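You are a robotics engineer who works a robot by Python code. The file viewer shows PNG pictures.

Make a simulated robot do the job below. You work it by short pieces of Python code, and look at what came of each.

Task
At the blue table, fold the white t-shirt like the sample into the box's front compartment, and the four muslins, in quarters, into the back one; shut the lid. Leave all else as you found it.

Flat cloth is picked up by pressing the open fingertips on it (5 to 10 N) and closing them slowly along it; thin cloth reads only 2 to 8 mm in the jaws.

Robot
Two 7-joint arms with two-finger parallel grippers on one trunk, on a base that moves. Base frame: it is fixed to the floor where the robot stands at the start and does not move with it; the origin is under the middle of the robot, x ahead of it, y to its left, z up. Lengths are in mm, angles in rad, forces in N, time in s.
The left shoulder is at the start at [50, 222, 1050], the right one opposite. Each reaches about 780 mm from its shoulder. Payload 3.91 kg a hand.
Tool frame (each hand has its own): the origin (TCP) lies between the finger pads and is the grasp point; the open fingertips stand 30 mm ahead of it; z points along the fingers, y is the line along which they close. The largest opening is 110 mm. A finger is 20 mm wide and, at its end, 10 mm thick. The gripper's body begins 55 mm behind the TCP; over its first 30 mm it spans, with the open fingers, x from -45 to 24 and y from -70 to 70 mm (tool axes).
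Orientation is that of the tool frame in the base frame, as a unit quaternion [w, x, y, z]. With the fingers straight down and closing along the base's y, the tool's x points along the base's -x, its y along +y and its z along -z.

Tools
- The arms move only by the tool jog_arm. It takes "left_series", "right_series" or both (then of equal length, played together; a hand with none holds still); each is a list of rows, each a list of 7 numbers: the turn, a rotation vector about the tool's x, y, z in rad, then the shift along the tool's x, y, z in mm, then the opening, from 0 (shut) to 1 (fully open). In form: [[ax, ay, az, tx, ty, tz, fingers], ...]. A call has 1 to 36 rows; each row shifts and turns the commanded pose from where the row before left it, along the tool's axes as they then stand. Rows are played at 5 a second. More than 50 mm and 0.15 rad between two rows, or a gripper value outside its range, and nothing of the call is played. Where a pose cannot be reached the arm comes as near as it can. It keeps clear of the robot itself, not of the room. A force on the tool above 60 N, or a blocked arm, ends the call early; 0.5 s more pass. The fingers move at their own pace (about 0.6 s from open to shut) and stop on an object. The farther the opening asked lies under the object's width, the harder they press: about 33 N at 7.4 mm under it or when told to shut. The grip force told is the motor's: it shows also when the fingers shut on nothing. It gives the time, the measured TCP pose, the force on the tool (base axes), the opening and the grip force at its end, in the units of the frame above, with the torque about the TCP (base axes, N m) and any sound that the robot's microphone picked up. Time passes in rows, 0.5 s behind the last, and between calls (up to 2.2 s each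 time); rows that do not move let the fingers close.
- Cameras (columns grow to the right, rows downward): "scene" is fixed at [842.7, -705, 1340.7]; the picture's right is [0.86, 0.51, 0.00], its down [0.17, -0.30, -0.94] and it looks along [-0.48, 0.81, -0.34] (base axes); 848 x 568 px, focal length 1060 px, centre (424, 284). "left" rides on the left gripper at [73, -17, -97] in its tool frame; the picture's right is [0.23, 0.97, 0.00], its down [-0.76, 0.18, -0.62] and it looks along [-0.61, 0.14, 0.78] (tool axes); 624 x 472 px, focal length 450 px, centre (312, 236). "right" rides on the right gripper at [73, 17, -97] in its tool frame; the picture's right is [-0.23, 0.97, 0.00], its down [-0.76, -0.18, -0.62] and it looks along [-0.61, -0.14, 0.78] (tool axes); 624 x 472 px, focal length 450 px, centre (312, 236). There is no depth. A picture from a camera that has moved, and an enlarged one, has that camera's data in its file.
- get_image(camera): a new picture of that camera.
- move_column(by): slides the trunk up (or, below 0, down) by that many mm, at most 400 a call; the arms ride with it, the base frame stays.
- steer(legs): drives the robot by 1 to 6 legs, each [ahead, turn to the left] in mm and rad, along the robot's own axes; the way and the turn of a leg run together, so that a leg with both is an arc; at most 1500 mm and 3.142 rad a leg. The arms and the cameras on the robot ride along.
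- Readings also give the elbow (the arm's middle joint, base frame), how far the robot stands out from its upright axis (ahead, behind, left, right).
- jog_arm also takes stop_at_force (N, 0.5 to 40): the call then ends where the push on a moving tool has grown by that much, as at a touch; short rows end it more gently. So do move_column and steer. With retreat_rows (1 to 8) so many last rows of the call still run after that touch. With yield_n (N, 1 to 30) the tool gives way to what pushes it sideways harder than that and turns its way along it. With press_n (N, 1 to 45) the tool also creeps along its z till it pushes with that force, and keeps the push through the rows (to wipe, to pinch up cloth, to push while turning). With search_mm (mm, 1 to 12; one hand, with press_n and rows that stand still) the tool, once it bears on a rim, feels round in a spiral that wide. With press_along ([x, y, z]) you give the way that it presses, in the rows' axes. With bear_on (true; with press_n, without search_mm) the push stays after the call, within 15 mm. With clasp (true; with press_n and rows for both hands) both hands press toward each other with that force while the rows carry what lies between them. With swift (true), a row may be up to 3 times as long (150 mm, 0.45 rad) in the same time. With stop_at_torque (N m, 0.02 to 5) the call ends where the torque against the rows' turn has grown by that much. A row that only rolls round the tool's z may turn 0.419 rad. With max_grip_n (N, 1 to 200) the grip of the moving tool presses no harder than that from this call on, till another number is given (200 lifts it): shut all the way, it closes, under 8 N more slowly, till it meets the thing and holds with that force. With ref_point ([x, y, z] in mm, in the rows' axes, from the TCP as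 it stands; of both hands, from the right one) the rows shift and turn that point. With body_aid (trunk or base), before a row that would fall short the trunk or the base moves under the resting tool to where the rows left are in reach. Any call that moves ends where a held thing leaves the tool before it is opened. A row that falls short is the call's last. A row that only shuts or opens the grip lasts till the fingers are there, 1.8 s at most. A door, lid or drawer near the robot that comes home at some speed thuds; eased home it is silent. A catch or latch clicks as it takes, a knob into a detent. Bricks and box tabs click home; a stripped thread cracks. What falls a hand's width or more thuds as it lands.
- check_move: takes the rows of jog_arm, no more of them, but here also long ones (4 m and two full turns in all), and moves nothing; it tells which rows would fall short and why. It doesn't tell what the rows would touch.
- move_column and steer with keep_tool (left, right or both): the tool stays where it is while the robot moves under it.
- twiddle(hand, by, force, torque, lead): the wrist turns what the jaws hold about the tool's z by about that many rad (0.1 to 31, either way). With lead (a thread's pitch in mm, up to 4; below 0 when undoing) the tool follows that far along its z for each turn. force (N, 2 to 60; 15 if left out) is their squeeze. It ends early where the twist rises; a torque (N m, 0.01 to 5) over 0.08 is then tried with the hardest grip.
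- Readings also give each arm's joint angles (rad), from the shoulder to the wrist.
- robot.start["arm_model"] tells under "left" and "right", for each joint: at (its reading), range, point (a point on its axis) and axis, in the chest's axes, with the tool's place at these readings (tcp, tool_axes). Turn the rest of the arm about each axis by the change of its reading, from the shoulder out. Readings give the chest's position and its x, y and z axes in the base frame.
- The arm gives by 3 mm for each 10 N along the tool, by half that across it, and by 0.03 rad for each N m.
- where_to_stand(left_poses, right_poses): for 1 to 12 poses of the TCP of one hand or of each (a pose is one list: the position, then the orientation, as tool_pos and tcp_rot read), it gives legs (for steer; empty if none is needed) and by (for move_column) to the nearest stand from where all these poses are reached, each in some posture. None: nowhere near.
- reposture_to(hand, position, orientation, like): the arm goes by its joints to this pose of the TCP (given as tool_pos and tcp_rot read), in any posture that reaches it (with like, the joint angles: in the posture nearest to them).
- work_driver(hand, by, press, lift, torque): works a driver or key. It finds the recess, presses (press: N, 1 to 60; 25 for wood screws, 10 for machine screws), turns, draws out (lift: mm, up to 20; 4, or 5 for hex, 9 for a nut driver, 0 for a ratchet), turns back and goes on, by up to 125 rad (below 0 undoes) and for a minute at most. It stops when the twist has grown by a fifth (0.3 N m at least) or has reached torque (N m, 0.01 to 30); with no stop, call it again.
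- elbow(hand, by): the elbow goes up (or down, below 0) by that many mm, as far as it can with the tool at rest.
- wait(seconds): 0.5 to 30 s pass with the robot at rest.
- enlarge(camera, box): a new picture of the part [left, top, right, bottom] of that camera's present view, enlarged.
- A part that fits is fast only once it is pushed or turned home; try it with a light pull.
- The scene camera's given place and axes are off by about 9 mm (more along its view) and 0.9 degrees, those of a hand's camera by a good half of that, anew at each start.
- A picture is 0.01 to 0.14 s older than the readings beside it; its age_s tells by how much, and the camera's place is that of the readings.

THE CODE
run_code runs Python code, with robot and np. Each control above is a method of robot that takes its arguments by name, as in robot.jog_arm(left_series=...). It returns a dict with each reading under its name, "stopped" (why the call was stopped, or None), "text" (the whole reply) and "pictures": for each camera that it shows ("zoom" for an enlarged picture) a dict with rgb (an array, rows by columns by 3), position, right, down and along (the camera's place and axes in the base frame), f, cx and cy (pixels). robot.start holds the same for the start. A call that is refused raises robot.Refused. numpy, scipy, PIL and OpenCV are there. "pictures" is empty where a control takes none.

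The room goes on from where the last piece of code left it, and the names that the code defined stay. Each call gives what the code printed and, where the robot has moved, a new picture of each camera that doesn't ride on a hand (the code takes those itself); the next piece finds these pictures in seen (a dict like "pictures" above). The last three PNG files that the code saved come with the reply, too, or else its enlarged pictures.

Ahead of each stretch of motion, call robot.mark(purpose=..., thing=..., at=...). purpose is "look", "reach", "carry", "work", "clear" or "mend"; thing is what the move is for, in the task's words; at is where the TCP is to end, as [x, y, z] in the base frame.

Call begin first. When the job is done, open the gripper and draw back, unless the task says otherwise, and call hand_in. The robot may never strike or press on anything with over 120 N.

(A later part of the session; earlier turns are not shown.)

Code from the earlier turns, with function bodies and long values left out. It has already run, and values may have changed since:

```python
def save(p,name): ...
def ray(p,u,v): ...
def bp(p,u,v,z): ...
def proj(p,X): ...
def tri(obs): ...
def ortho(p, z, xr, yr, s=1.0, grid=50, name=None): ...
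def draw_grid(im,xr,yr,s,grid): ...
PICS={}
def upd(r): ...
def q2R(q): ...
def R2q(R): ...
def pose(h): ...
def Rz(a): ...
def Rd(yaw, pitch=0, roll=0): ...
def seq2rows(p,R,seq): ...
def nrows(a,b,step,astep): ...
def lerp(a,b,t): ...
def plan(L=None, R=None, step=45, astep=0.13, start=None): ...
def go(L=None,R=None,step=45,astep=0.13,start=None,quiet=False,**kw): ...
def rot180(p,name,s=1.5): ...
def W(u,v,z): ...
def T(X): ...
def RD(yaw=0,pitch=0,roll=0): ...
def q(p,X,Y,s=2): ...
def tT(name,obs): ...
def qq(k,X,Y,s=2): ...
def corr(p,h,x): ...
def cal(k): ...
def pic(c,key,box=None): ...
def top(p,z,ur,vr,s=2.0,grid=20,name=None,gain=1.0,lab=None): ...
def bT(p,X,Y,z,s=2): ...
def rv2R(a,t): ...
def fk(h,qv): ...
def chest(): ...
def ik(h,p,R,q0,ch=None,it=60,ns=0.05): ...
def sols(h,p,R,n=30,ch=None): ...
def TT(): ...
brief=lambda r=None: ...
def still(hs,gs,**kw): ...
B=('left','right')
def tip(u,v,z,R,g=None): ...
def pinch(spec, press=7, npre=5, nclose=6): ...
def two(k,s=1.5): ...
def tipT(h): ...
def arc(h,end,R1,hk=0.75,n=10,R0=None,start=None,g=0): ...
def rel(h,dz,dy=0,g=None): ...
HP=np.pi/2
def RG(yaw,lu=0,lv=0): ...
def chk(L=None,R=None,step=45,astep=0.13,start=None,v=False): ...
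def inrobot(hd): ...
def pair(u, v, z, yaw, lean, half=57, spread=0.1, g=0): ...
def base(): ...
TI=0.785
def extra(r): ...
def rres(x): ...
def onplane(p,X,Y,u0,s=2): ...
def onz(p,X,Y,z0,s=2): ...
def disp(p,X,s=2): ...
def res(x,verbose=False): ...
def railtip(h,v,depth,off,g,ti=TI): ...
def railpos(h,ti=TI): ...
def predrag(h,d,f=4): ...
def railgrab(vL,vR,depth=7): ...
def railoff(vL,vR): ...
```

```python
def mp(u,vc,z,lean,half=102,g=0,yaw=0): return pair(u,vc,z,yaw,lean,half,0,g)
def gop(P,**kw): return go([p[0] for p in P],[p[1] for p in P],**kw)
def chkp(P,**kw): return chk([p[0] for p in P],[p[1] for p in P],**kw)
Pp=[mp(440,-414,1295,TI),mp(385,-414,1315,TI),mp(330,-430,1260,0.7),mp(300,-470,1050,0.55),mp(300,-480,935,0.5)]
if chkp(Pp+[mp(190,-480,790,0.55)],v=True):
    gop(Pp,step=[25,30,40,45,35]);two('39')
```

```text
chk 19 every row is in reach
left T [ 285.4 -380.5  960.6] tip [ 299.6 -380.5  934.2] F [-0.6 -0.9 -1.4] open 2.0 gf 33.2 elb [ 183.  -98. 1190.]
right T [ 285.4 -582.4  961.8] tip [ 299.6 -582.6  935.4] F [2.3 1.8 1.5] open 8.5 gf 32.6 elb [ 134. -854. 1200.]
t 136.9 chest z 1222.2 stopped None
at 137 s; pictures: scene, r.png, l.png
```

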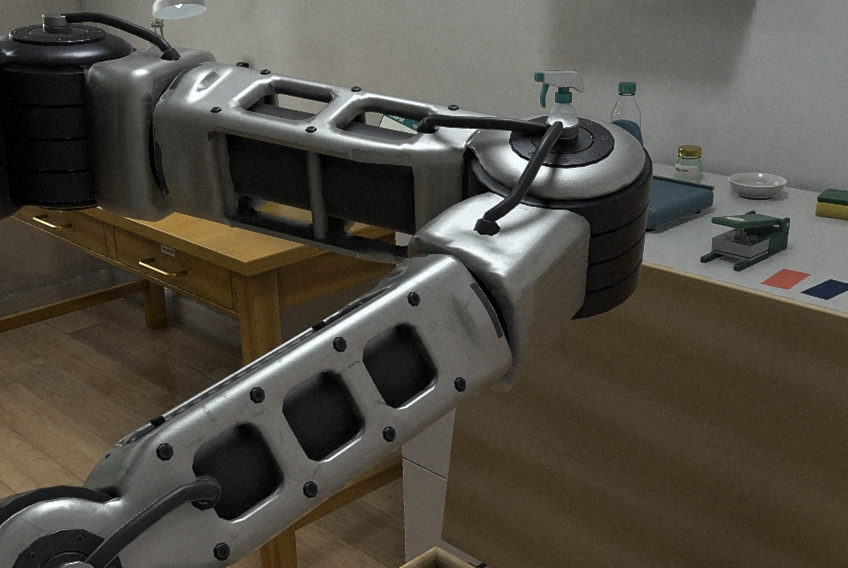

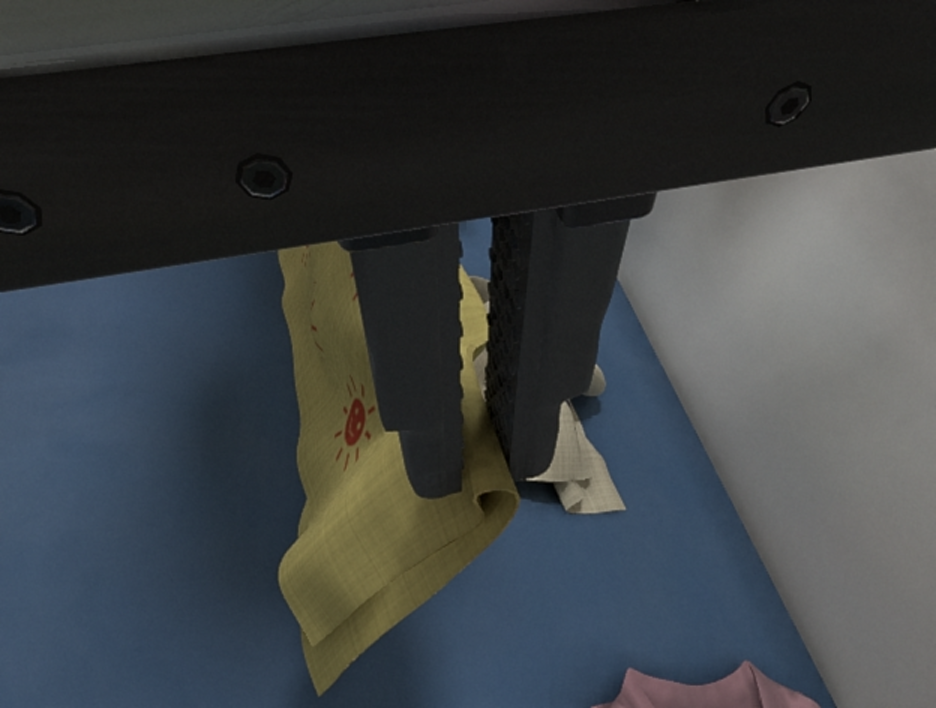

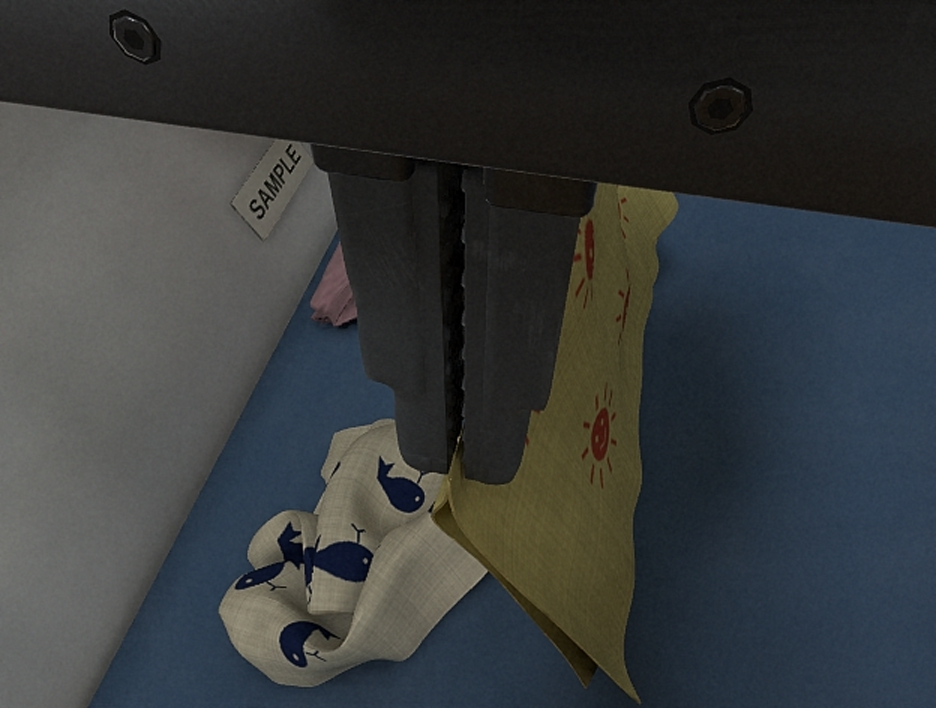

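```python
Pp=[mp(295,-480,900,0.5),mp(275,-480,872,0.52),mp(230,-480,828,0.55),mp(190,-480,798,0.55),mp(172,-480,789,0.55)]
gop(Pp,step=[20,14,18,18,12],quiet=True)
def release2(g1=0.14,g2=0.25):
    # open with the lower (near) finger staying put, then draw back along the fingers
    L=[rel('left',-2,5,g1),rel('left',-14,9,g2),rel('left',-45,10,0.4)]
    R=[rel('right',-2,-5,g1),rel('right',-14,-9,g2),rel('right',-45,-10,0.4)]
    return L,R
robot.mark(purpose='clear',thing='yellow muslin',at=list(W(150,-640,990)))
Lw,Rw=release2()
Lw+=[tip(140,-440,960,RG(-0.6,0.1),0.9)];Rw+=[tip(190,-680,980,RG(HP-0.2,0.1),0.9)]
go(Lw,Rw,step=[20,20,30,45]);two('40')
top(PICS['r40'],783,(120,340),(-640,-320),3,name='o2.png',gain=1.2)
```

```text
left T [ 137.8 -440.1  990.3] tip [ 140.7 -440.   960.4] F [-1.  -0.1 -2. ] open 98.9 gf 0.0 elb [ 193. -164. 1148.]
right T [ 187.2 -680.3 1009.9] tip [ 190.2 -680.3  980. ] F [ 0.3 -0.   1.6] open 99.5 gf 0.1 elb [  29. -932. 1226.]
t 143.6 chest z 1223.3 stopped None
at 144 s; pictures: scene, r.png, l.png, o2.png
```

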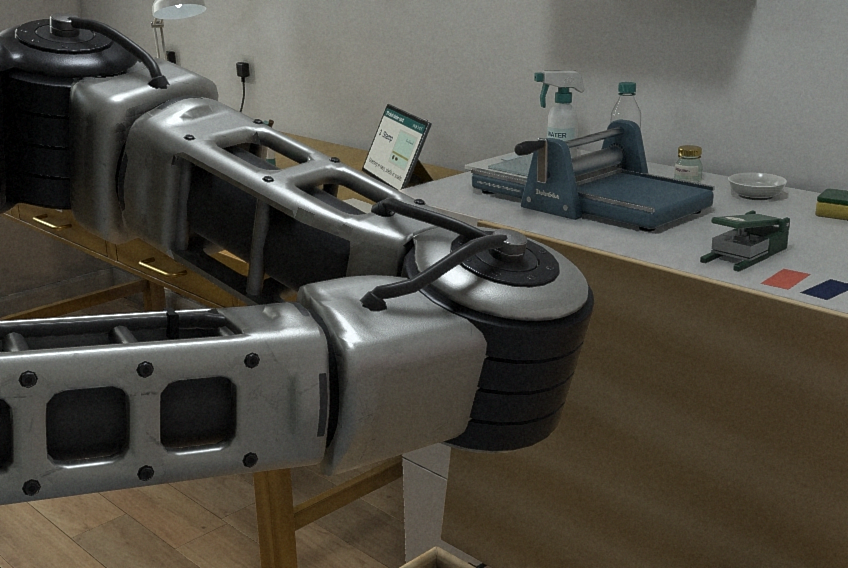

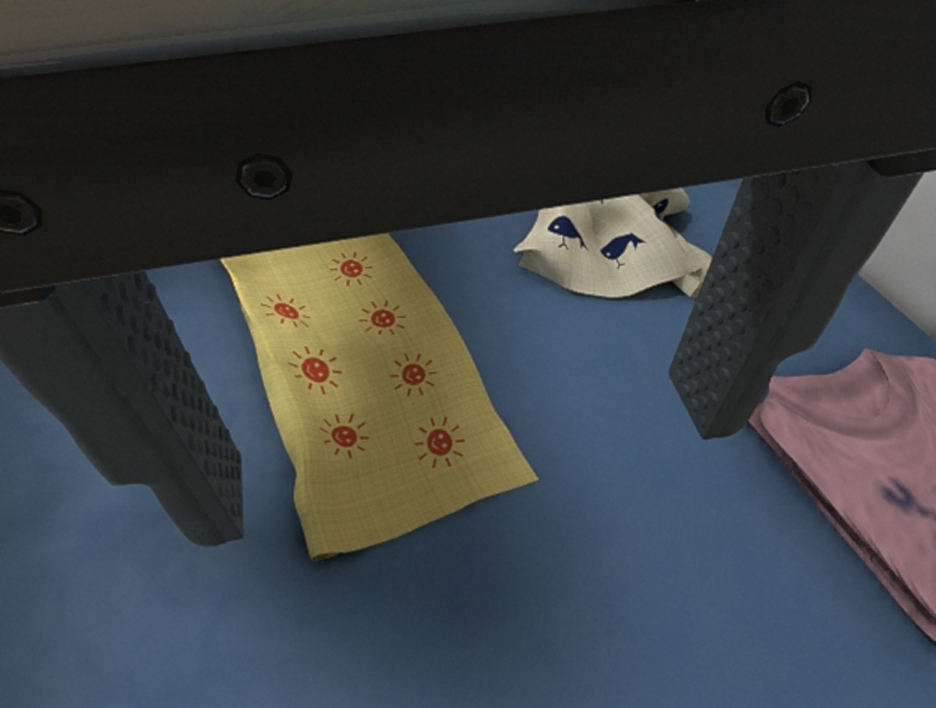

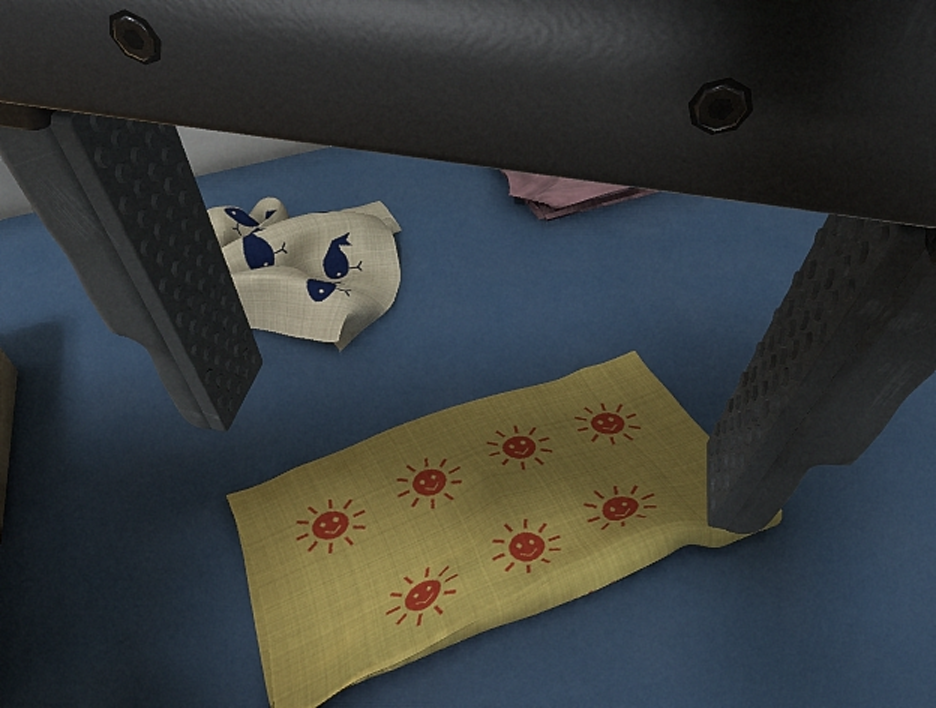

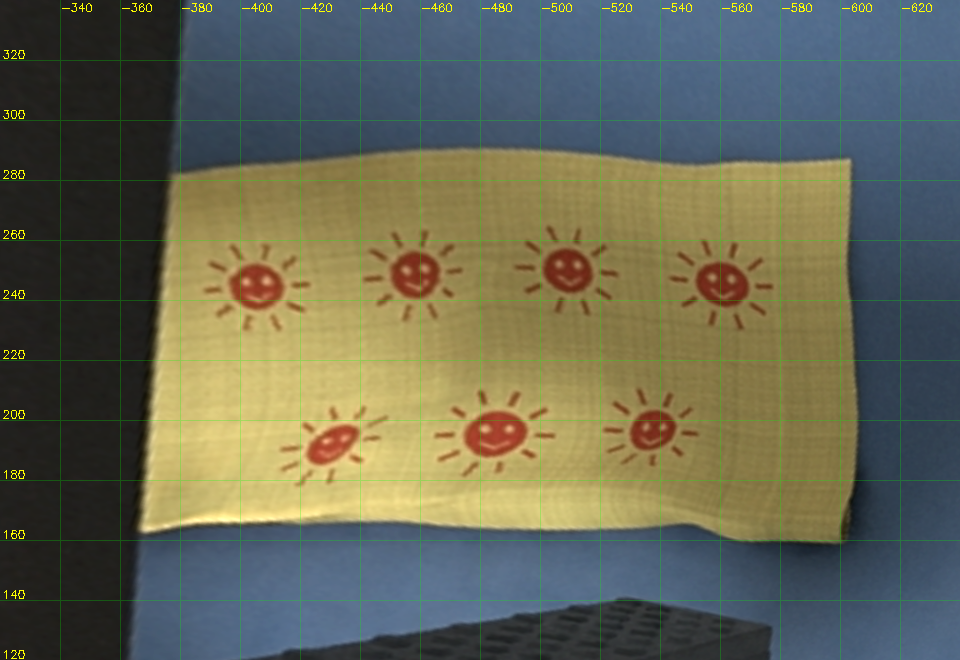

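```python
top(PICS['l40'],783,(120,340),(-640,-320),3,name='o2.png',gain=1.3)
rot180(pic('right','r40z',[250,85,440,215]),'z1.png',1.8)
rot180(pic('left','l40z',[290,0,490,160]),'z2.png',1.8)
```

```text
at 144 s; pictures: o2.png, z1.png, z2.png
```

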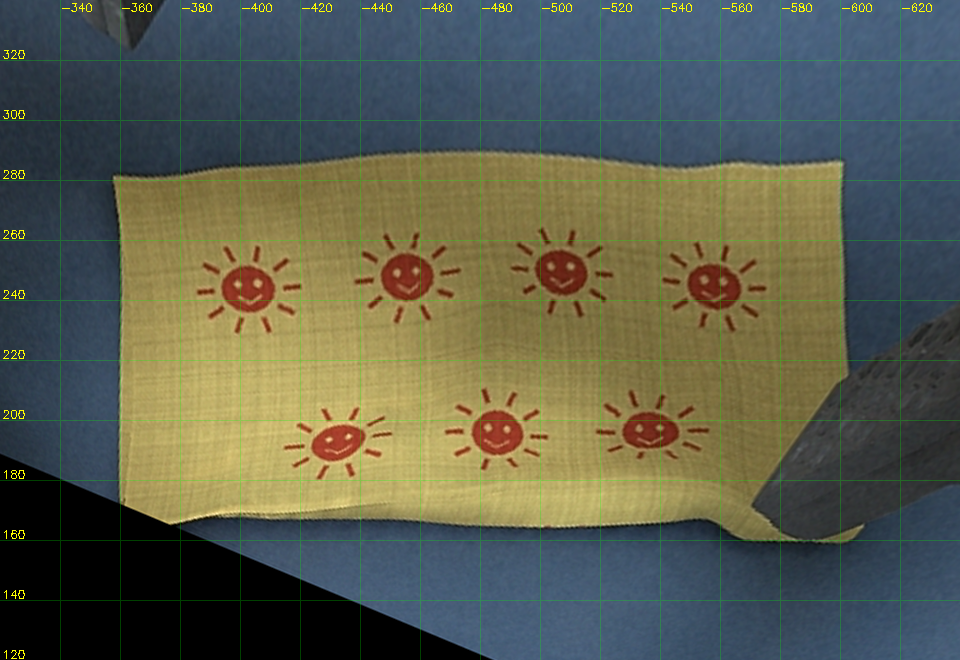

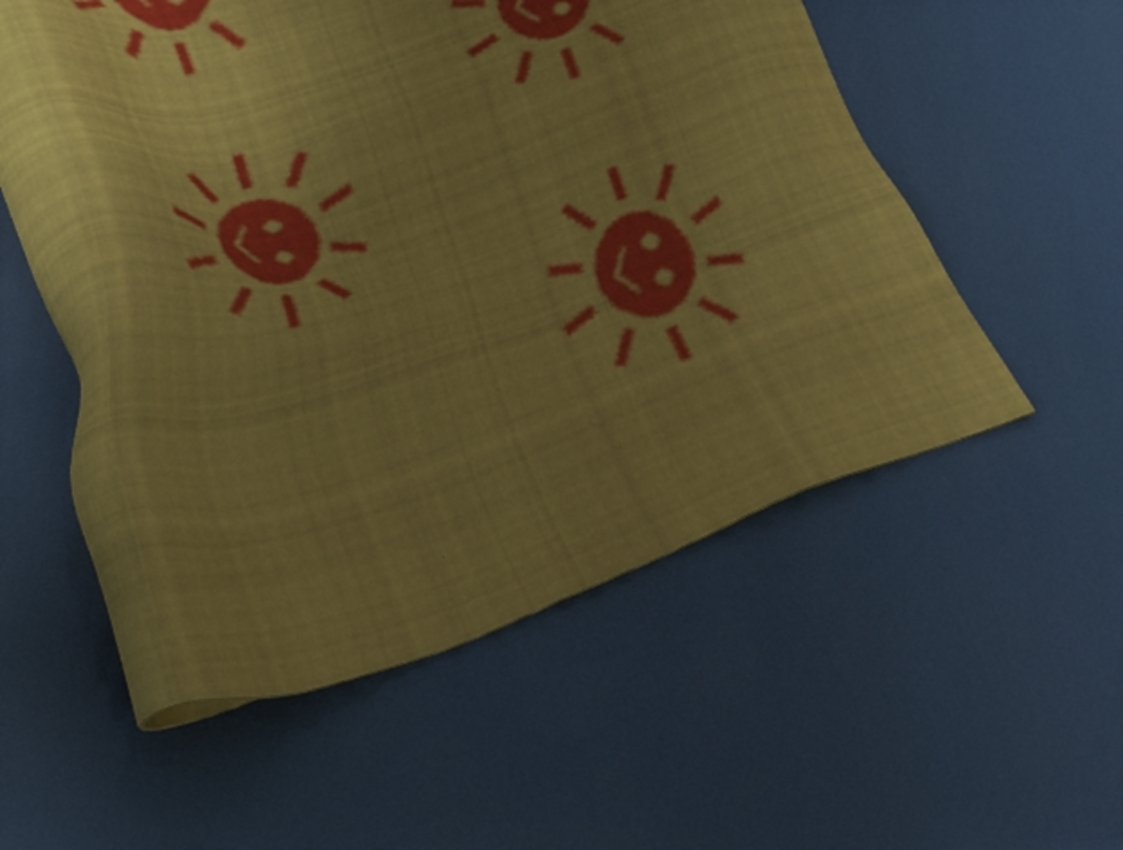

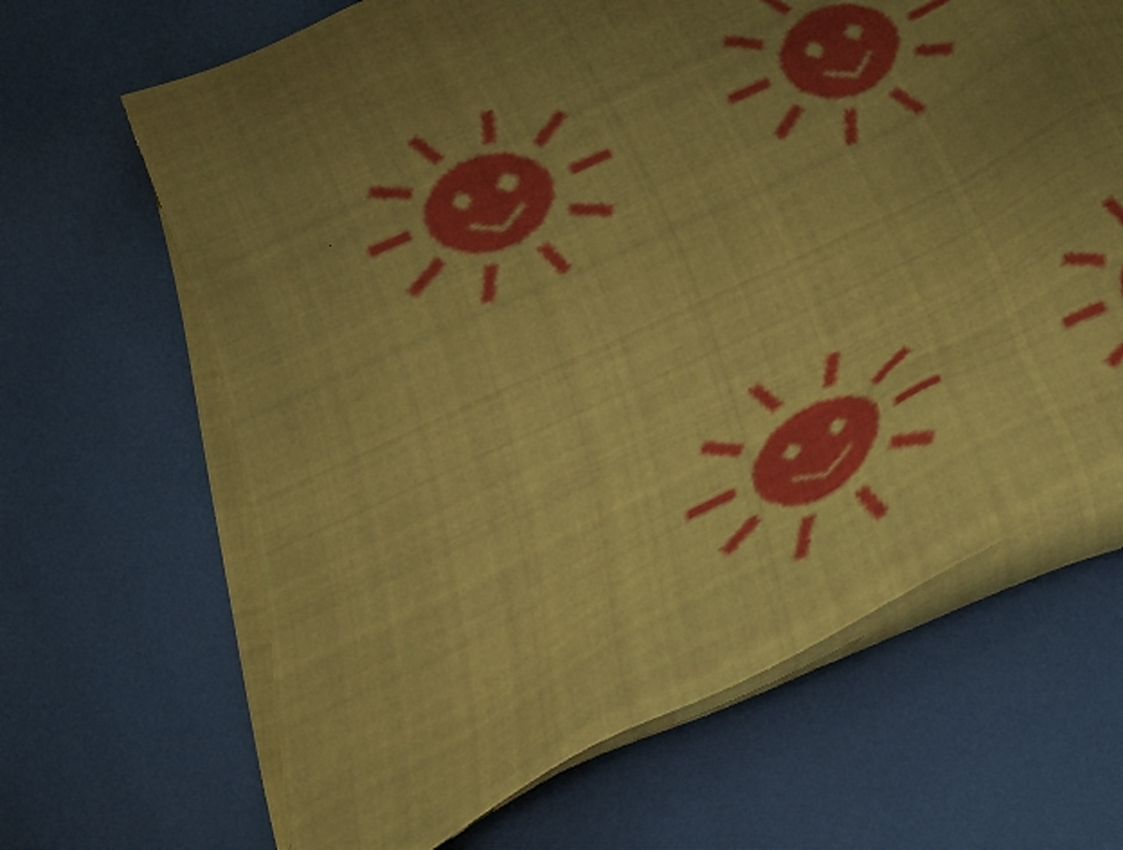

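```python
Lw=[tip(222,-480.5,840,RG(0),44/110),tip(222,-480.5,791,RG(0),44/110)]
if chk(Lw,None,step=[40,20]):
    robot.mark(purpose='reach',thing='yellow muslin',at=list(Lw[-1][0]))
    go(Lw,None,step=[40,20],quiet=True)
    robot.mark(purpose='work',thing='yellow muslin',at=list(W(222,-480,812)))
    pinch({'left':(44,0)},npre=7,press=7);two('41')
```

```text
chk 8 every row is in reach
left T [ 221.  -482.3  811.7] tip [ 221.1 -482.5  781.7] F [-0.8 -0.8  5.9] open 8.7 gf 32.6 elb [ 161. -206. 1062.]
right T [ 187.2 -679.9 1009.9] tip [ 190.2 -679.9  980. ] F [0.2 0.7 1.7] open 99.5 gf 0.1 elb [  29. -931. 1225.]
t 149.3 chest z 1222.3 stopped None
at 149 s; pictures: scene, r.png, l.png
```

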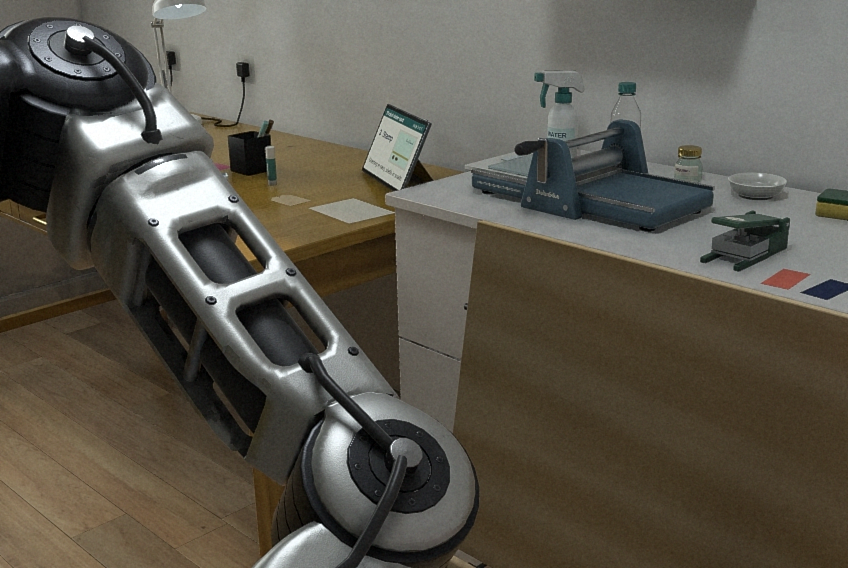

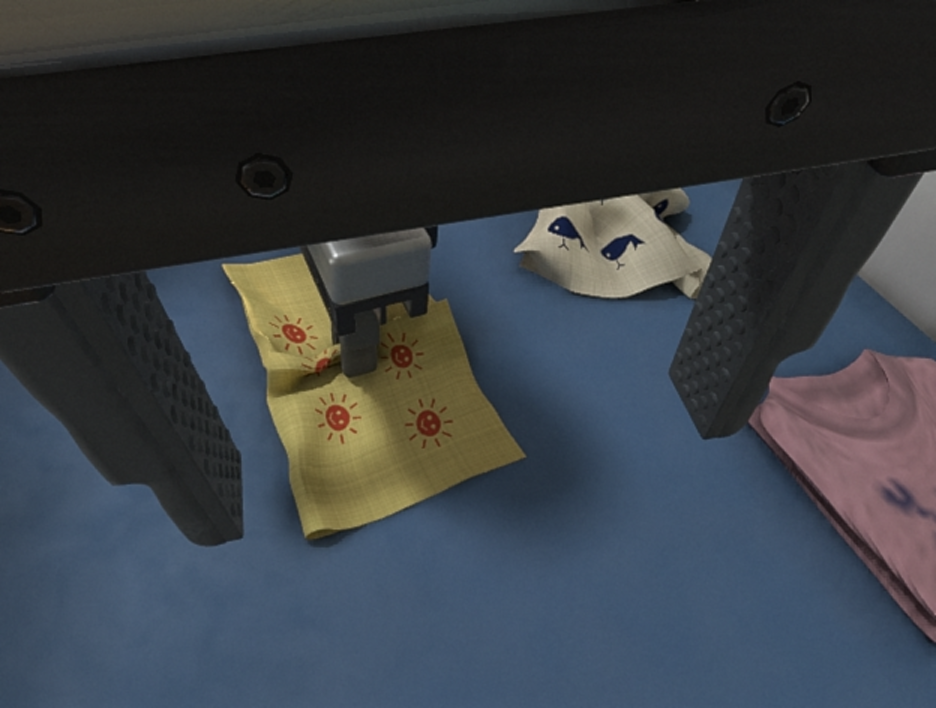

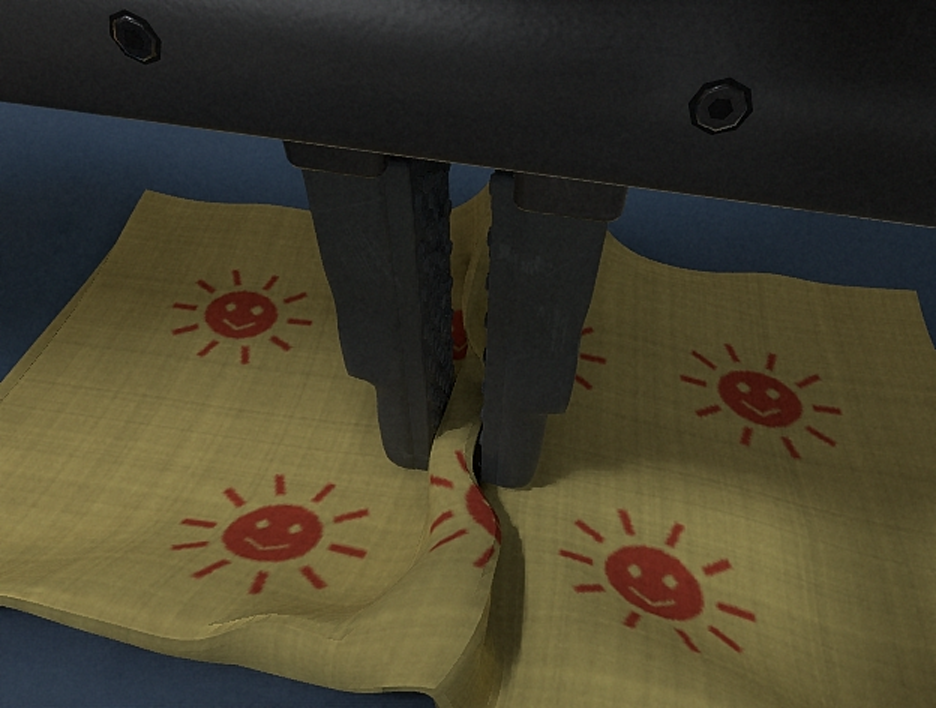

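```python
robot.mark(purpose='carry',thing='yellow muslin',at=list(W(330,-160,840)))
go([tip(222,-482,830,RG(0),0),tip(226,-475,935,RG(0),0)],None,step=[16,26]);two('42')
```

```text
left T [ 226.9 -473.9  962.4] tip [ 226.6 -473.9  932.4] F [ 1.1 -0.3 -0.4] open 8.6 gf 32.6 elb [ 190. -189. 1124.]
right T [ 187.6 -680.  1009.9] tip [ 190.5 -680.   980. ] F [0.6 0.8 1.3] open 99.5 gf 0.2 elb [  29. -932. 1225.]
t 151.7 chest z 1221.5 stopped None
at 152 s; pictures: scene, r.png, l.png
```

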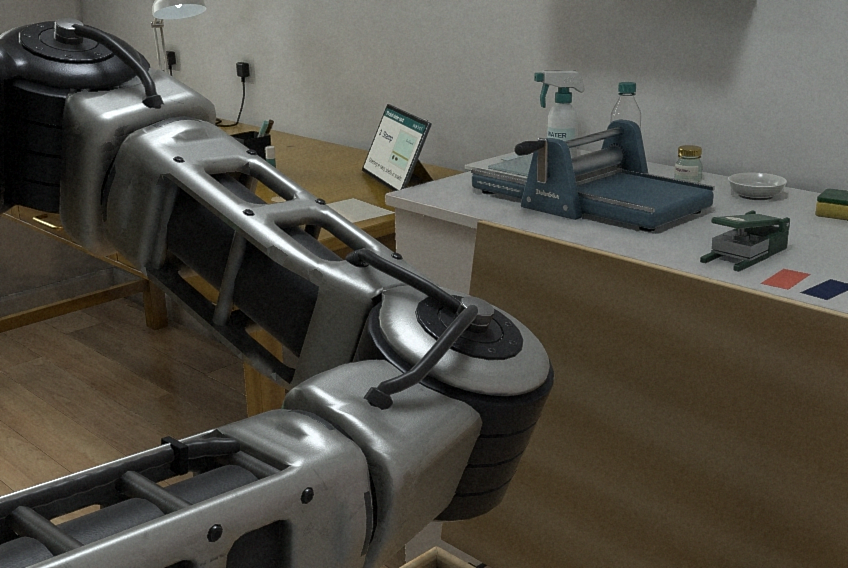

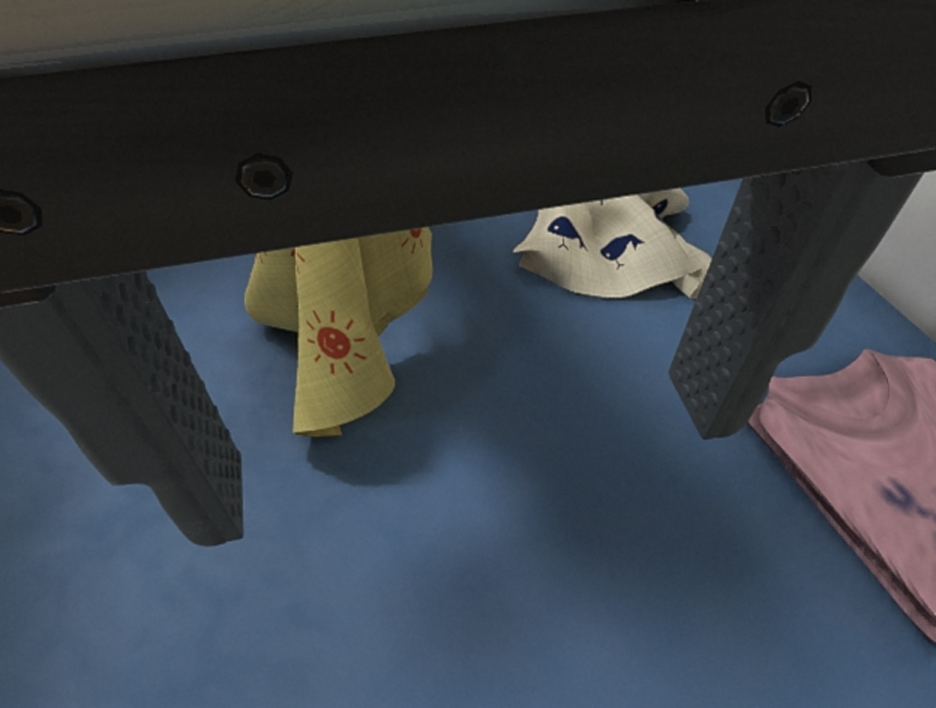

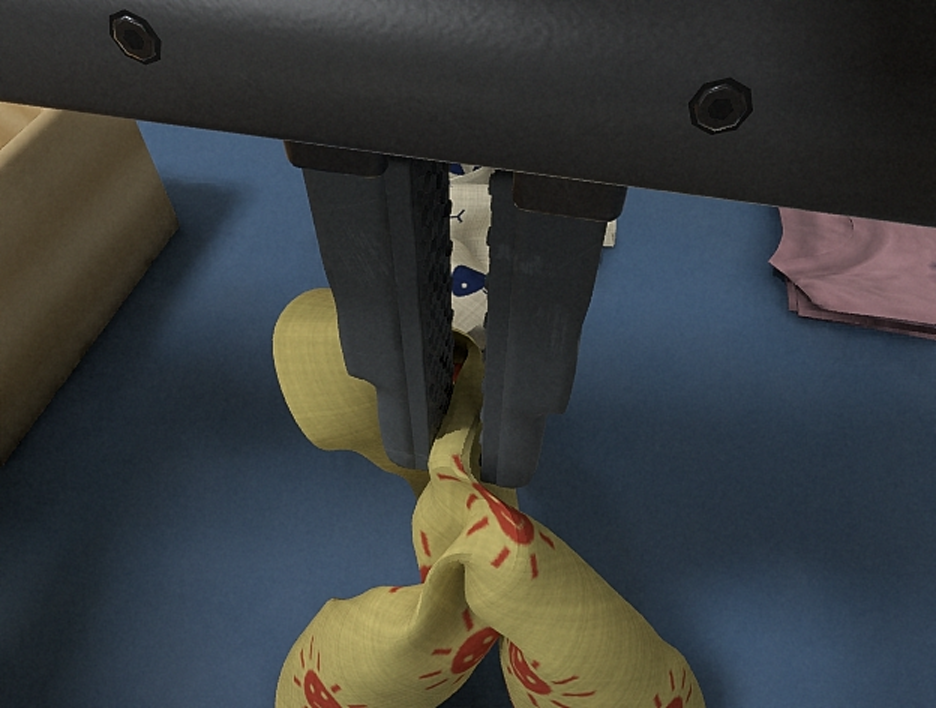

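```python
rot180(pic('right','r42z',[340,160,480,330]),'z1.png',2)
rot180(pic('left','l42z',[140,0,460,290]),'z2.png',2)
```

```text
at 152 s; pictures: z1.png, z2.png
```

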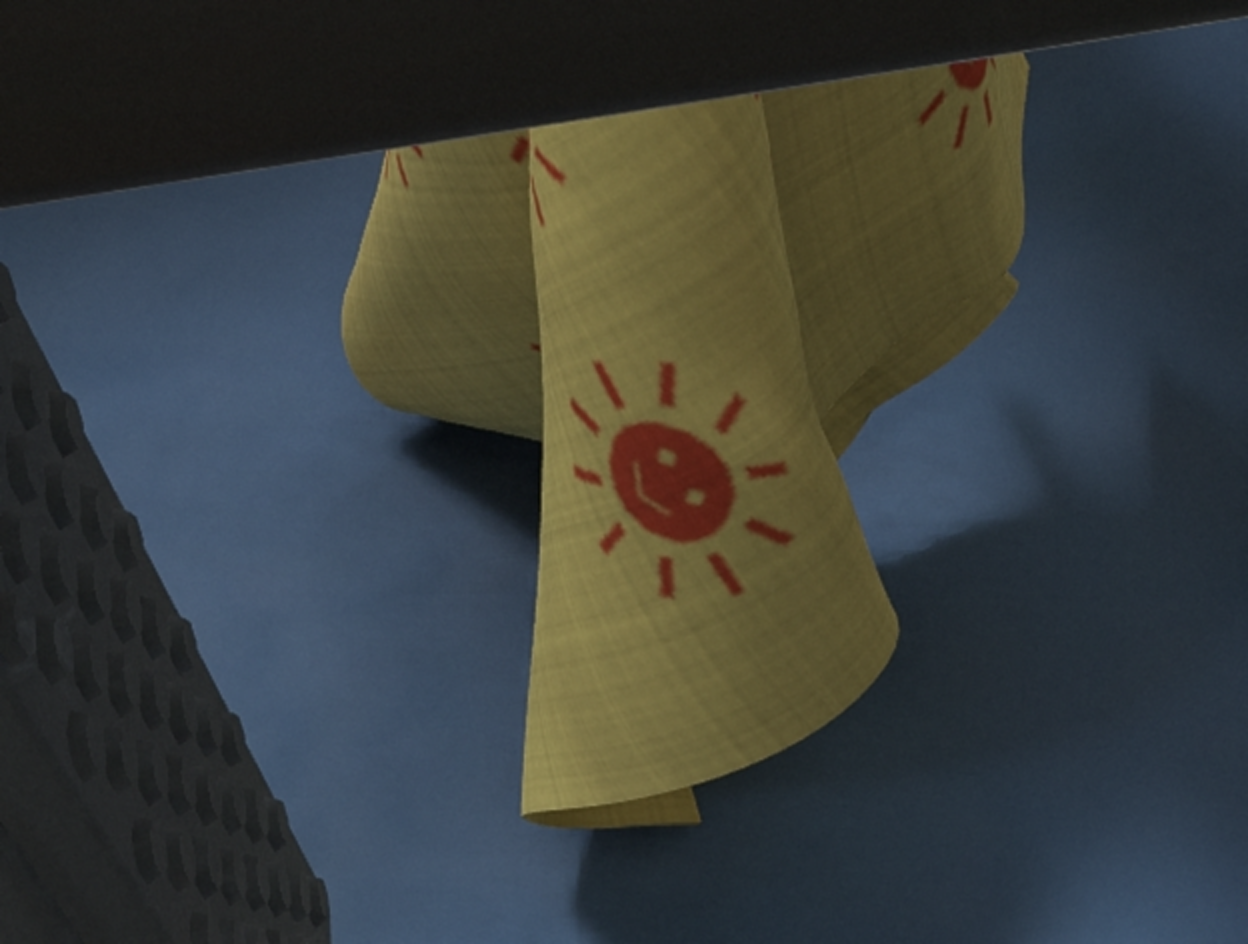

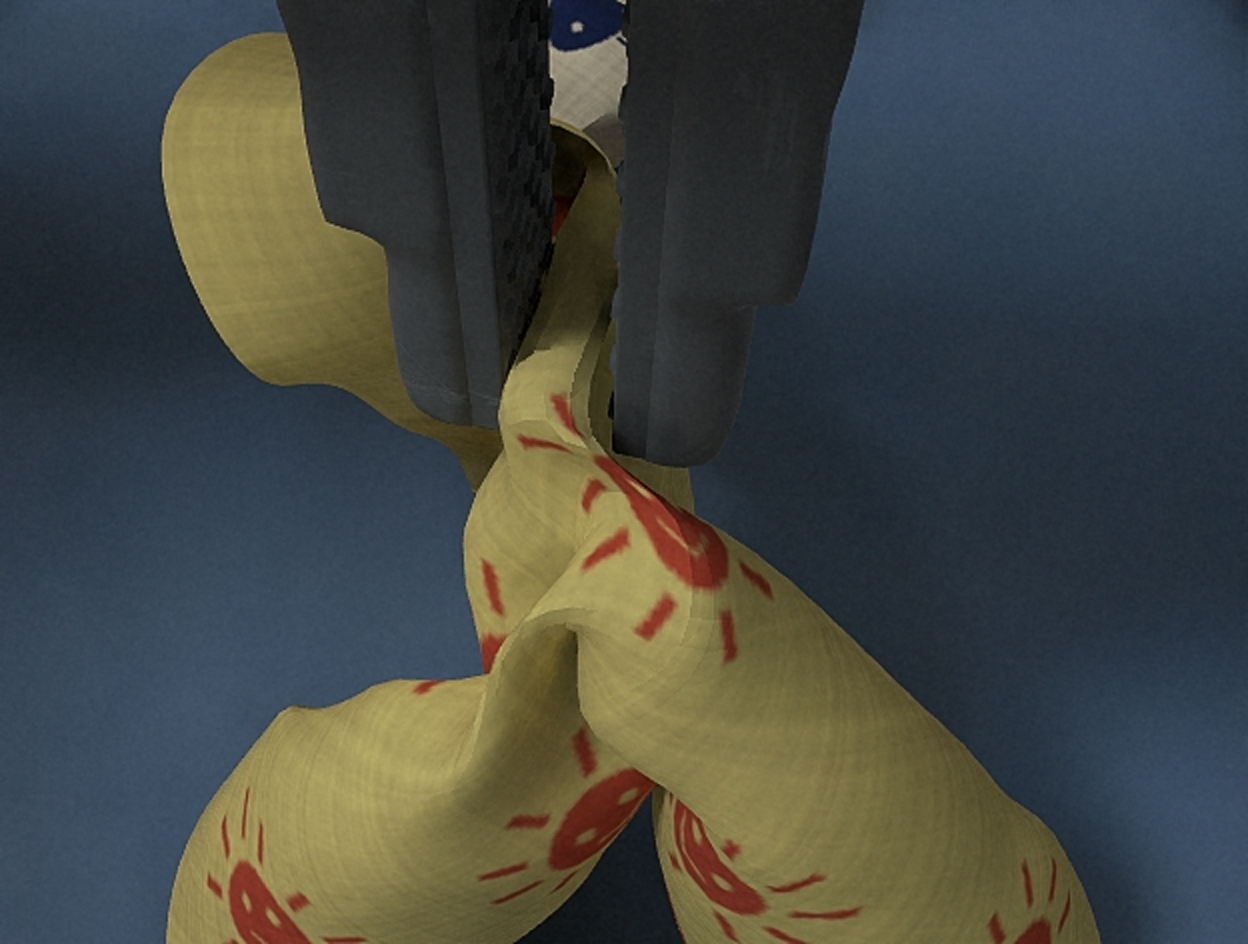

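```python
robot.mark(purpose='mend',thing='yellow muslin',at=list(W(290,-480,820)))
go([tip(170,-480,990,RG(0),0),tip(110,-480,1010,RG(0),0)],[tip(150,-740,960,RG(HP-0.1,0,0.2),0.9),tip(110,-770,930,RG(HP,0,0.35),0.9)],step=[30,25]);two('43')
```

```text
left T [ 109.1 -479.9 1039.3] tip [ 109.2 -479.9 1009.3] F [ 0.4 -0.1 -1.4] open 8.6 gf 32.8 elb [ 206. -210. 1195.]
right T [ 109.8 -780.9  957.7] tip [ 109.8 -770.5  929.5] F [ 0.7 -0.6  0.8] open 99.5 gf 0.0 elb [-146. -950. 1221.]
t 153.9 chest z 1222.0 stopped None
at 155 s; pictures: scene, r.png, l.png
```

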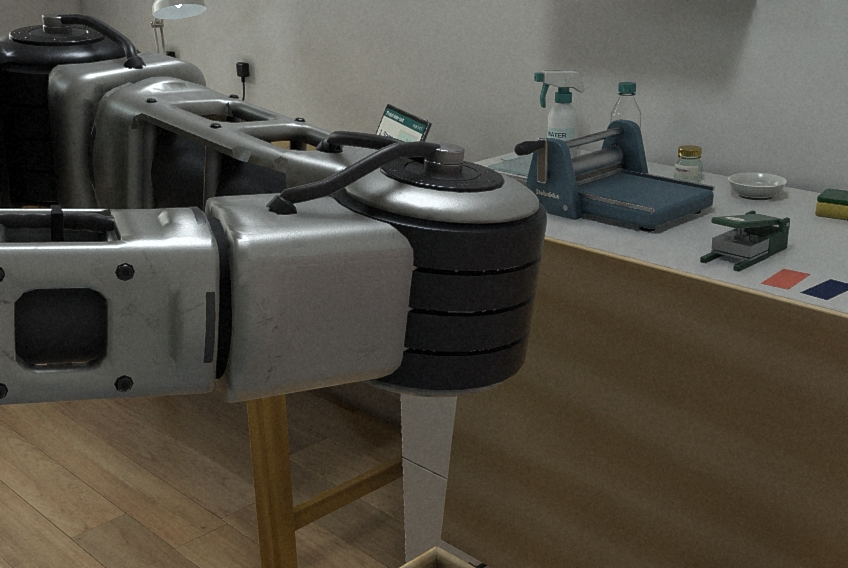

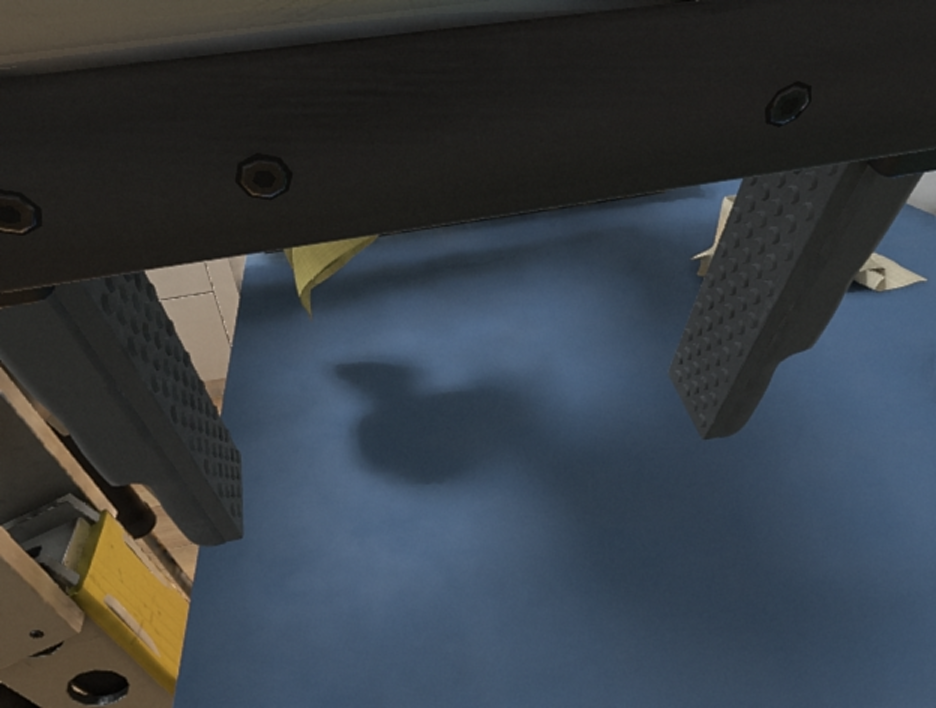

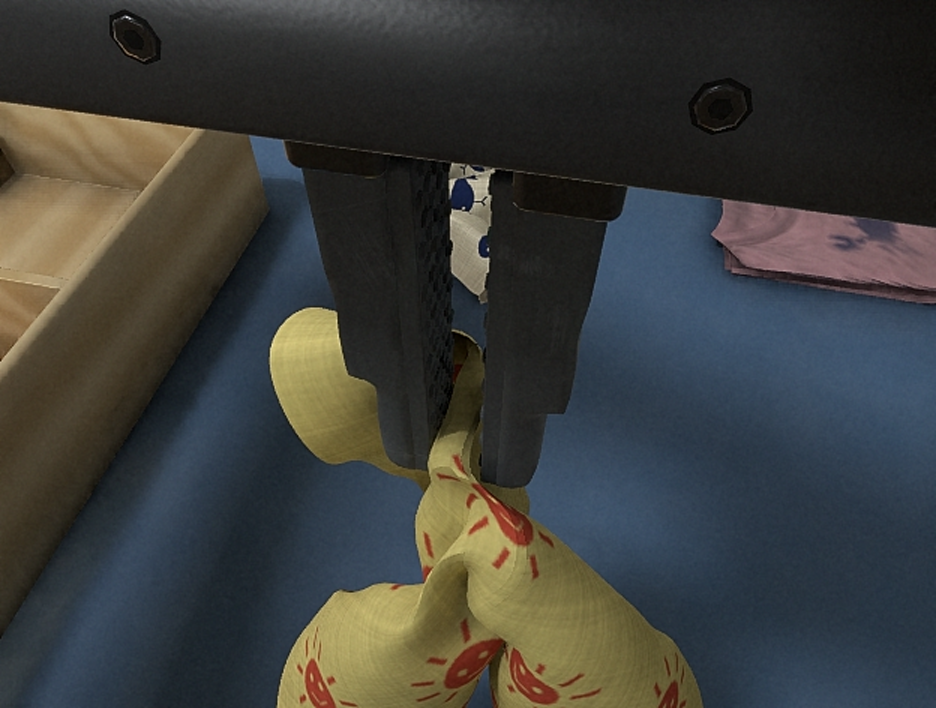

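```python
go([tip(118,-480,975,RG(0,-0.05),0),tip(170,-480,915,RG(0,-0.15),0),tip(245,-480,845,RG(0,-0.25),0),tip(300,-480,803,RG(0,-0.3),0)],[tip(120,-750,945,RG(HP,0,0.3),0.9),tip(140,-720,960,RG(HP,0,0.2),0.9),tip(160,-700,970,RG(HP,0,0.15),0.9),tip(180,-690,980,RG(HP-0.1,0,0.12),0.9)],step=[18,22,22,20]);two('44')
```

```text
left T [ 309.6 -479.5  831.3] tip [ 300.8 -479.5  802.6] F [ 0.2 -0.6  1.6] open 8.6 gf 33.3 elb [ 173. -284. 1102.]
right T [ 180.3 -692.7 1010.7] tip [ 180.3 -689.2  980.9] F [-0.5  0.1 -0.3] open 99.5 gf 0.0 elb [   2. -942. 1220.]
t 158.8 chest z 1222.0 stopped None
at 159 s; pictures: scene, r.png, l.png
```

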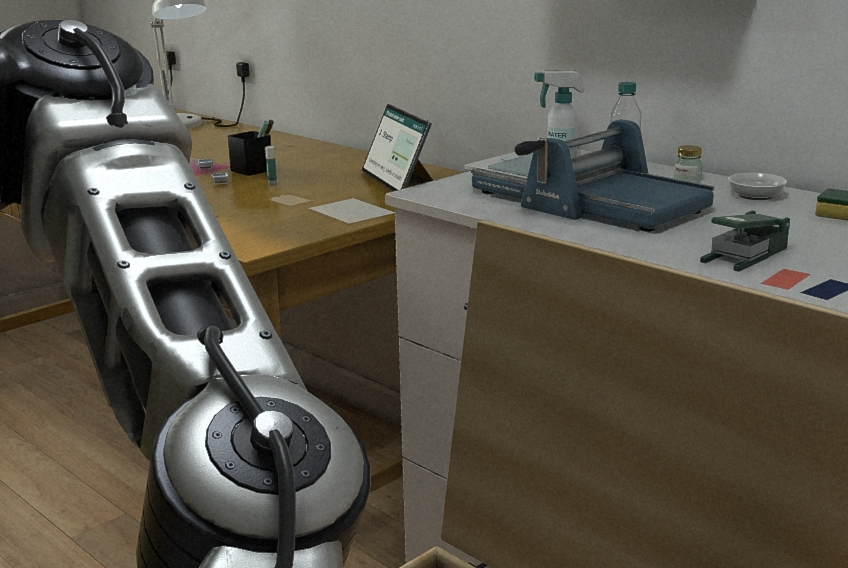

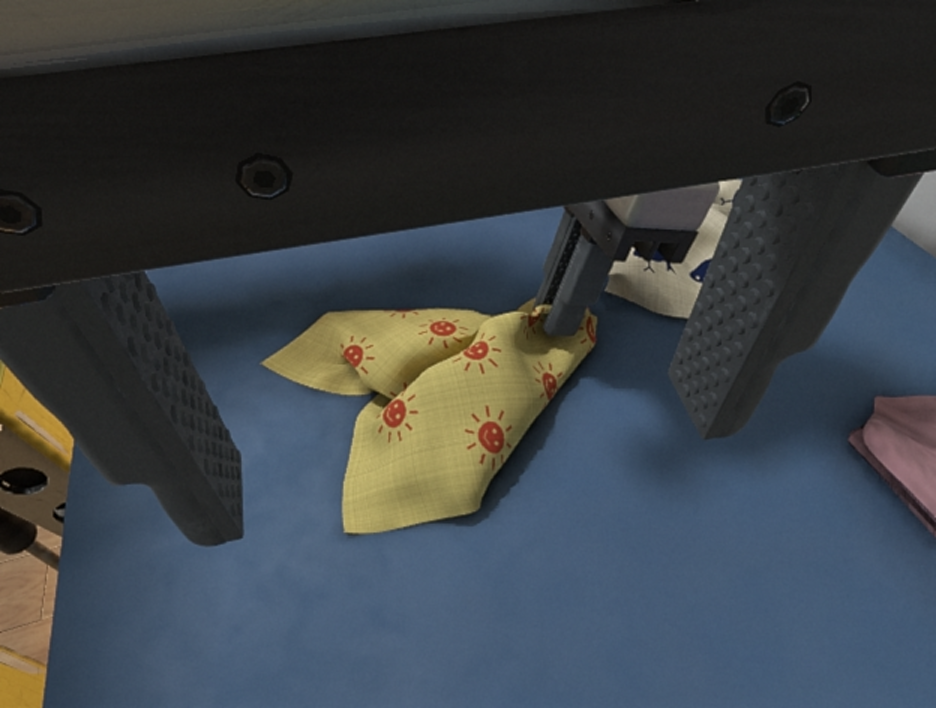

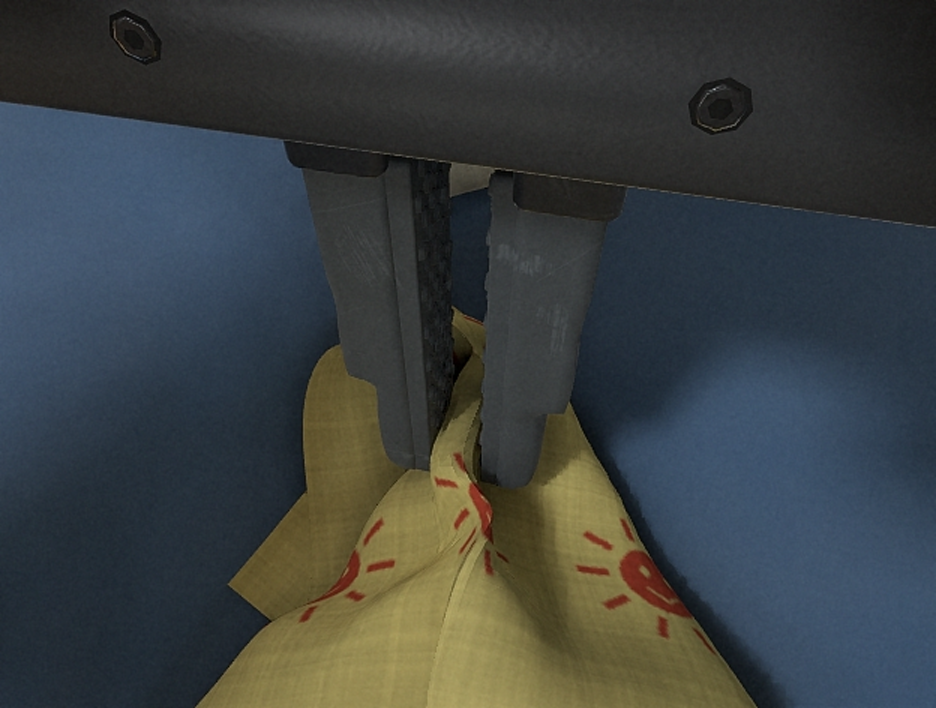

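```python
robot.mark(purpose='mend',thing='yellow muslin',at=list(W(110,-430,812)))
go([rel('left',-4,0,0.25),rel('left',-40,0,0.45),tip(180,-400,930,RG(-0.8,0),0.8),tip(150,-370,930,RG(-1.3,0),0.8)],None,step=[20,30,45,45]);two('45')
top(PICS['r45'],783,(40,380),(-660,-320),3,name='o2.png',gain=1.2)
```

```text
left T [ 149.  -370.9  961.1] tip [ 149.  -370.8  931.1] F [-0.2 -1.5 -0.2] open 87.6 gf 0.0 elb [ 175.  -85. 1176.]
right T [ 179.8 -692.5 1010.4] tip [ 179.8 -688.9  980.6] F [0.5 0.8 0.5] open 99.5 gf 0.0 elb [   2. -942. 1221.]
t 162.1 chest z 1222.6 stopped None
at 162 s; pictures: scene, r.png, l.png, o2.png
```

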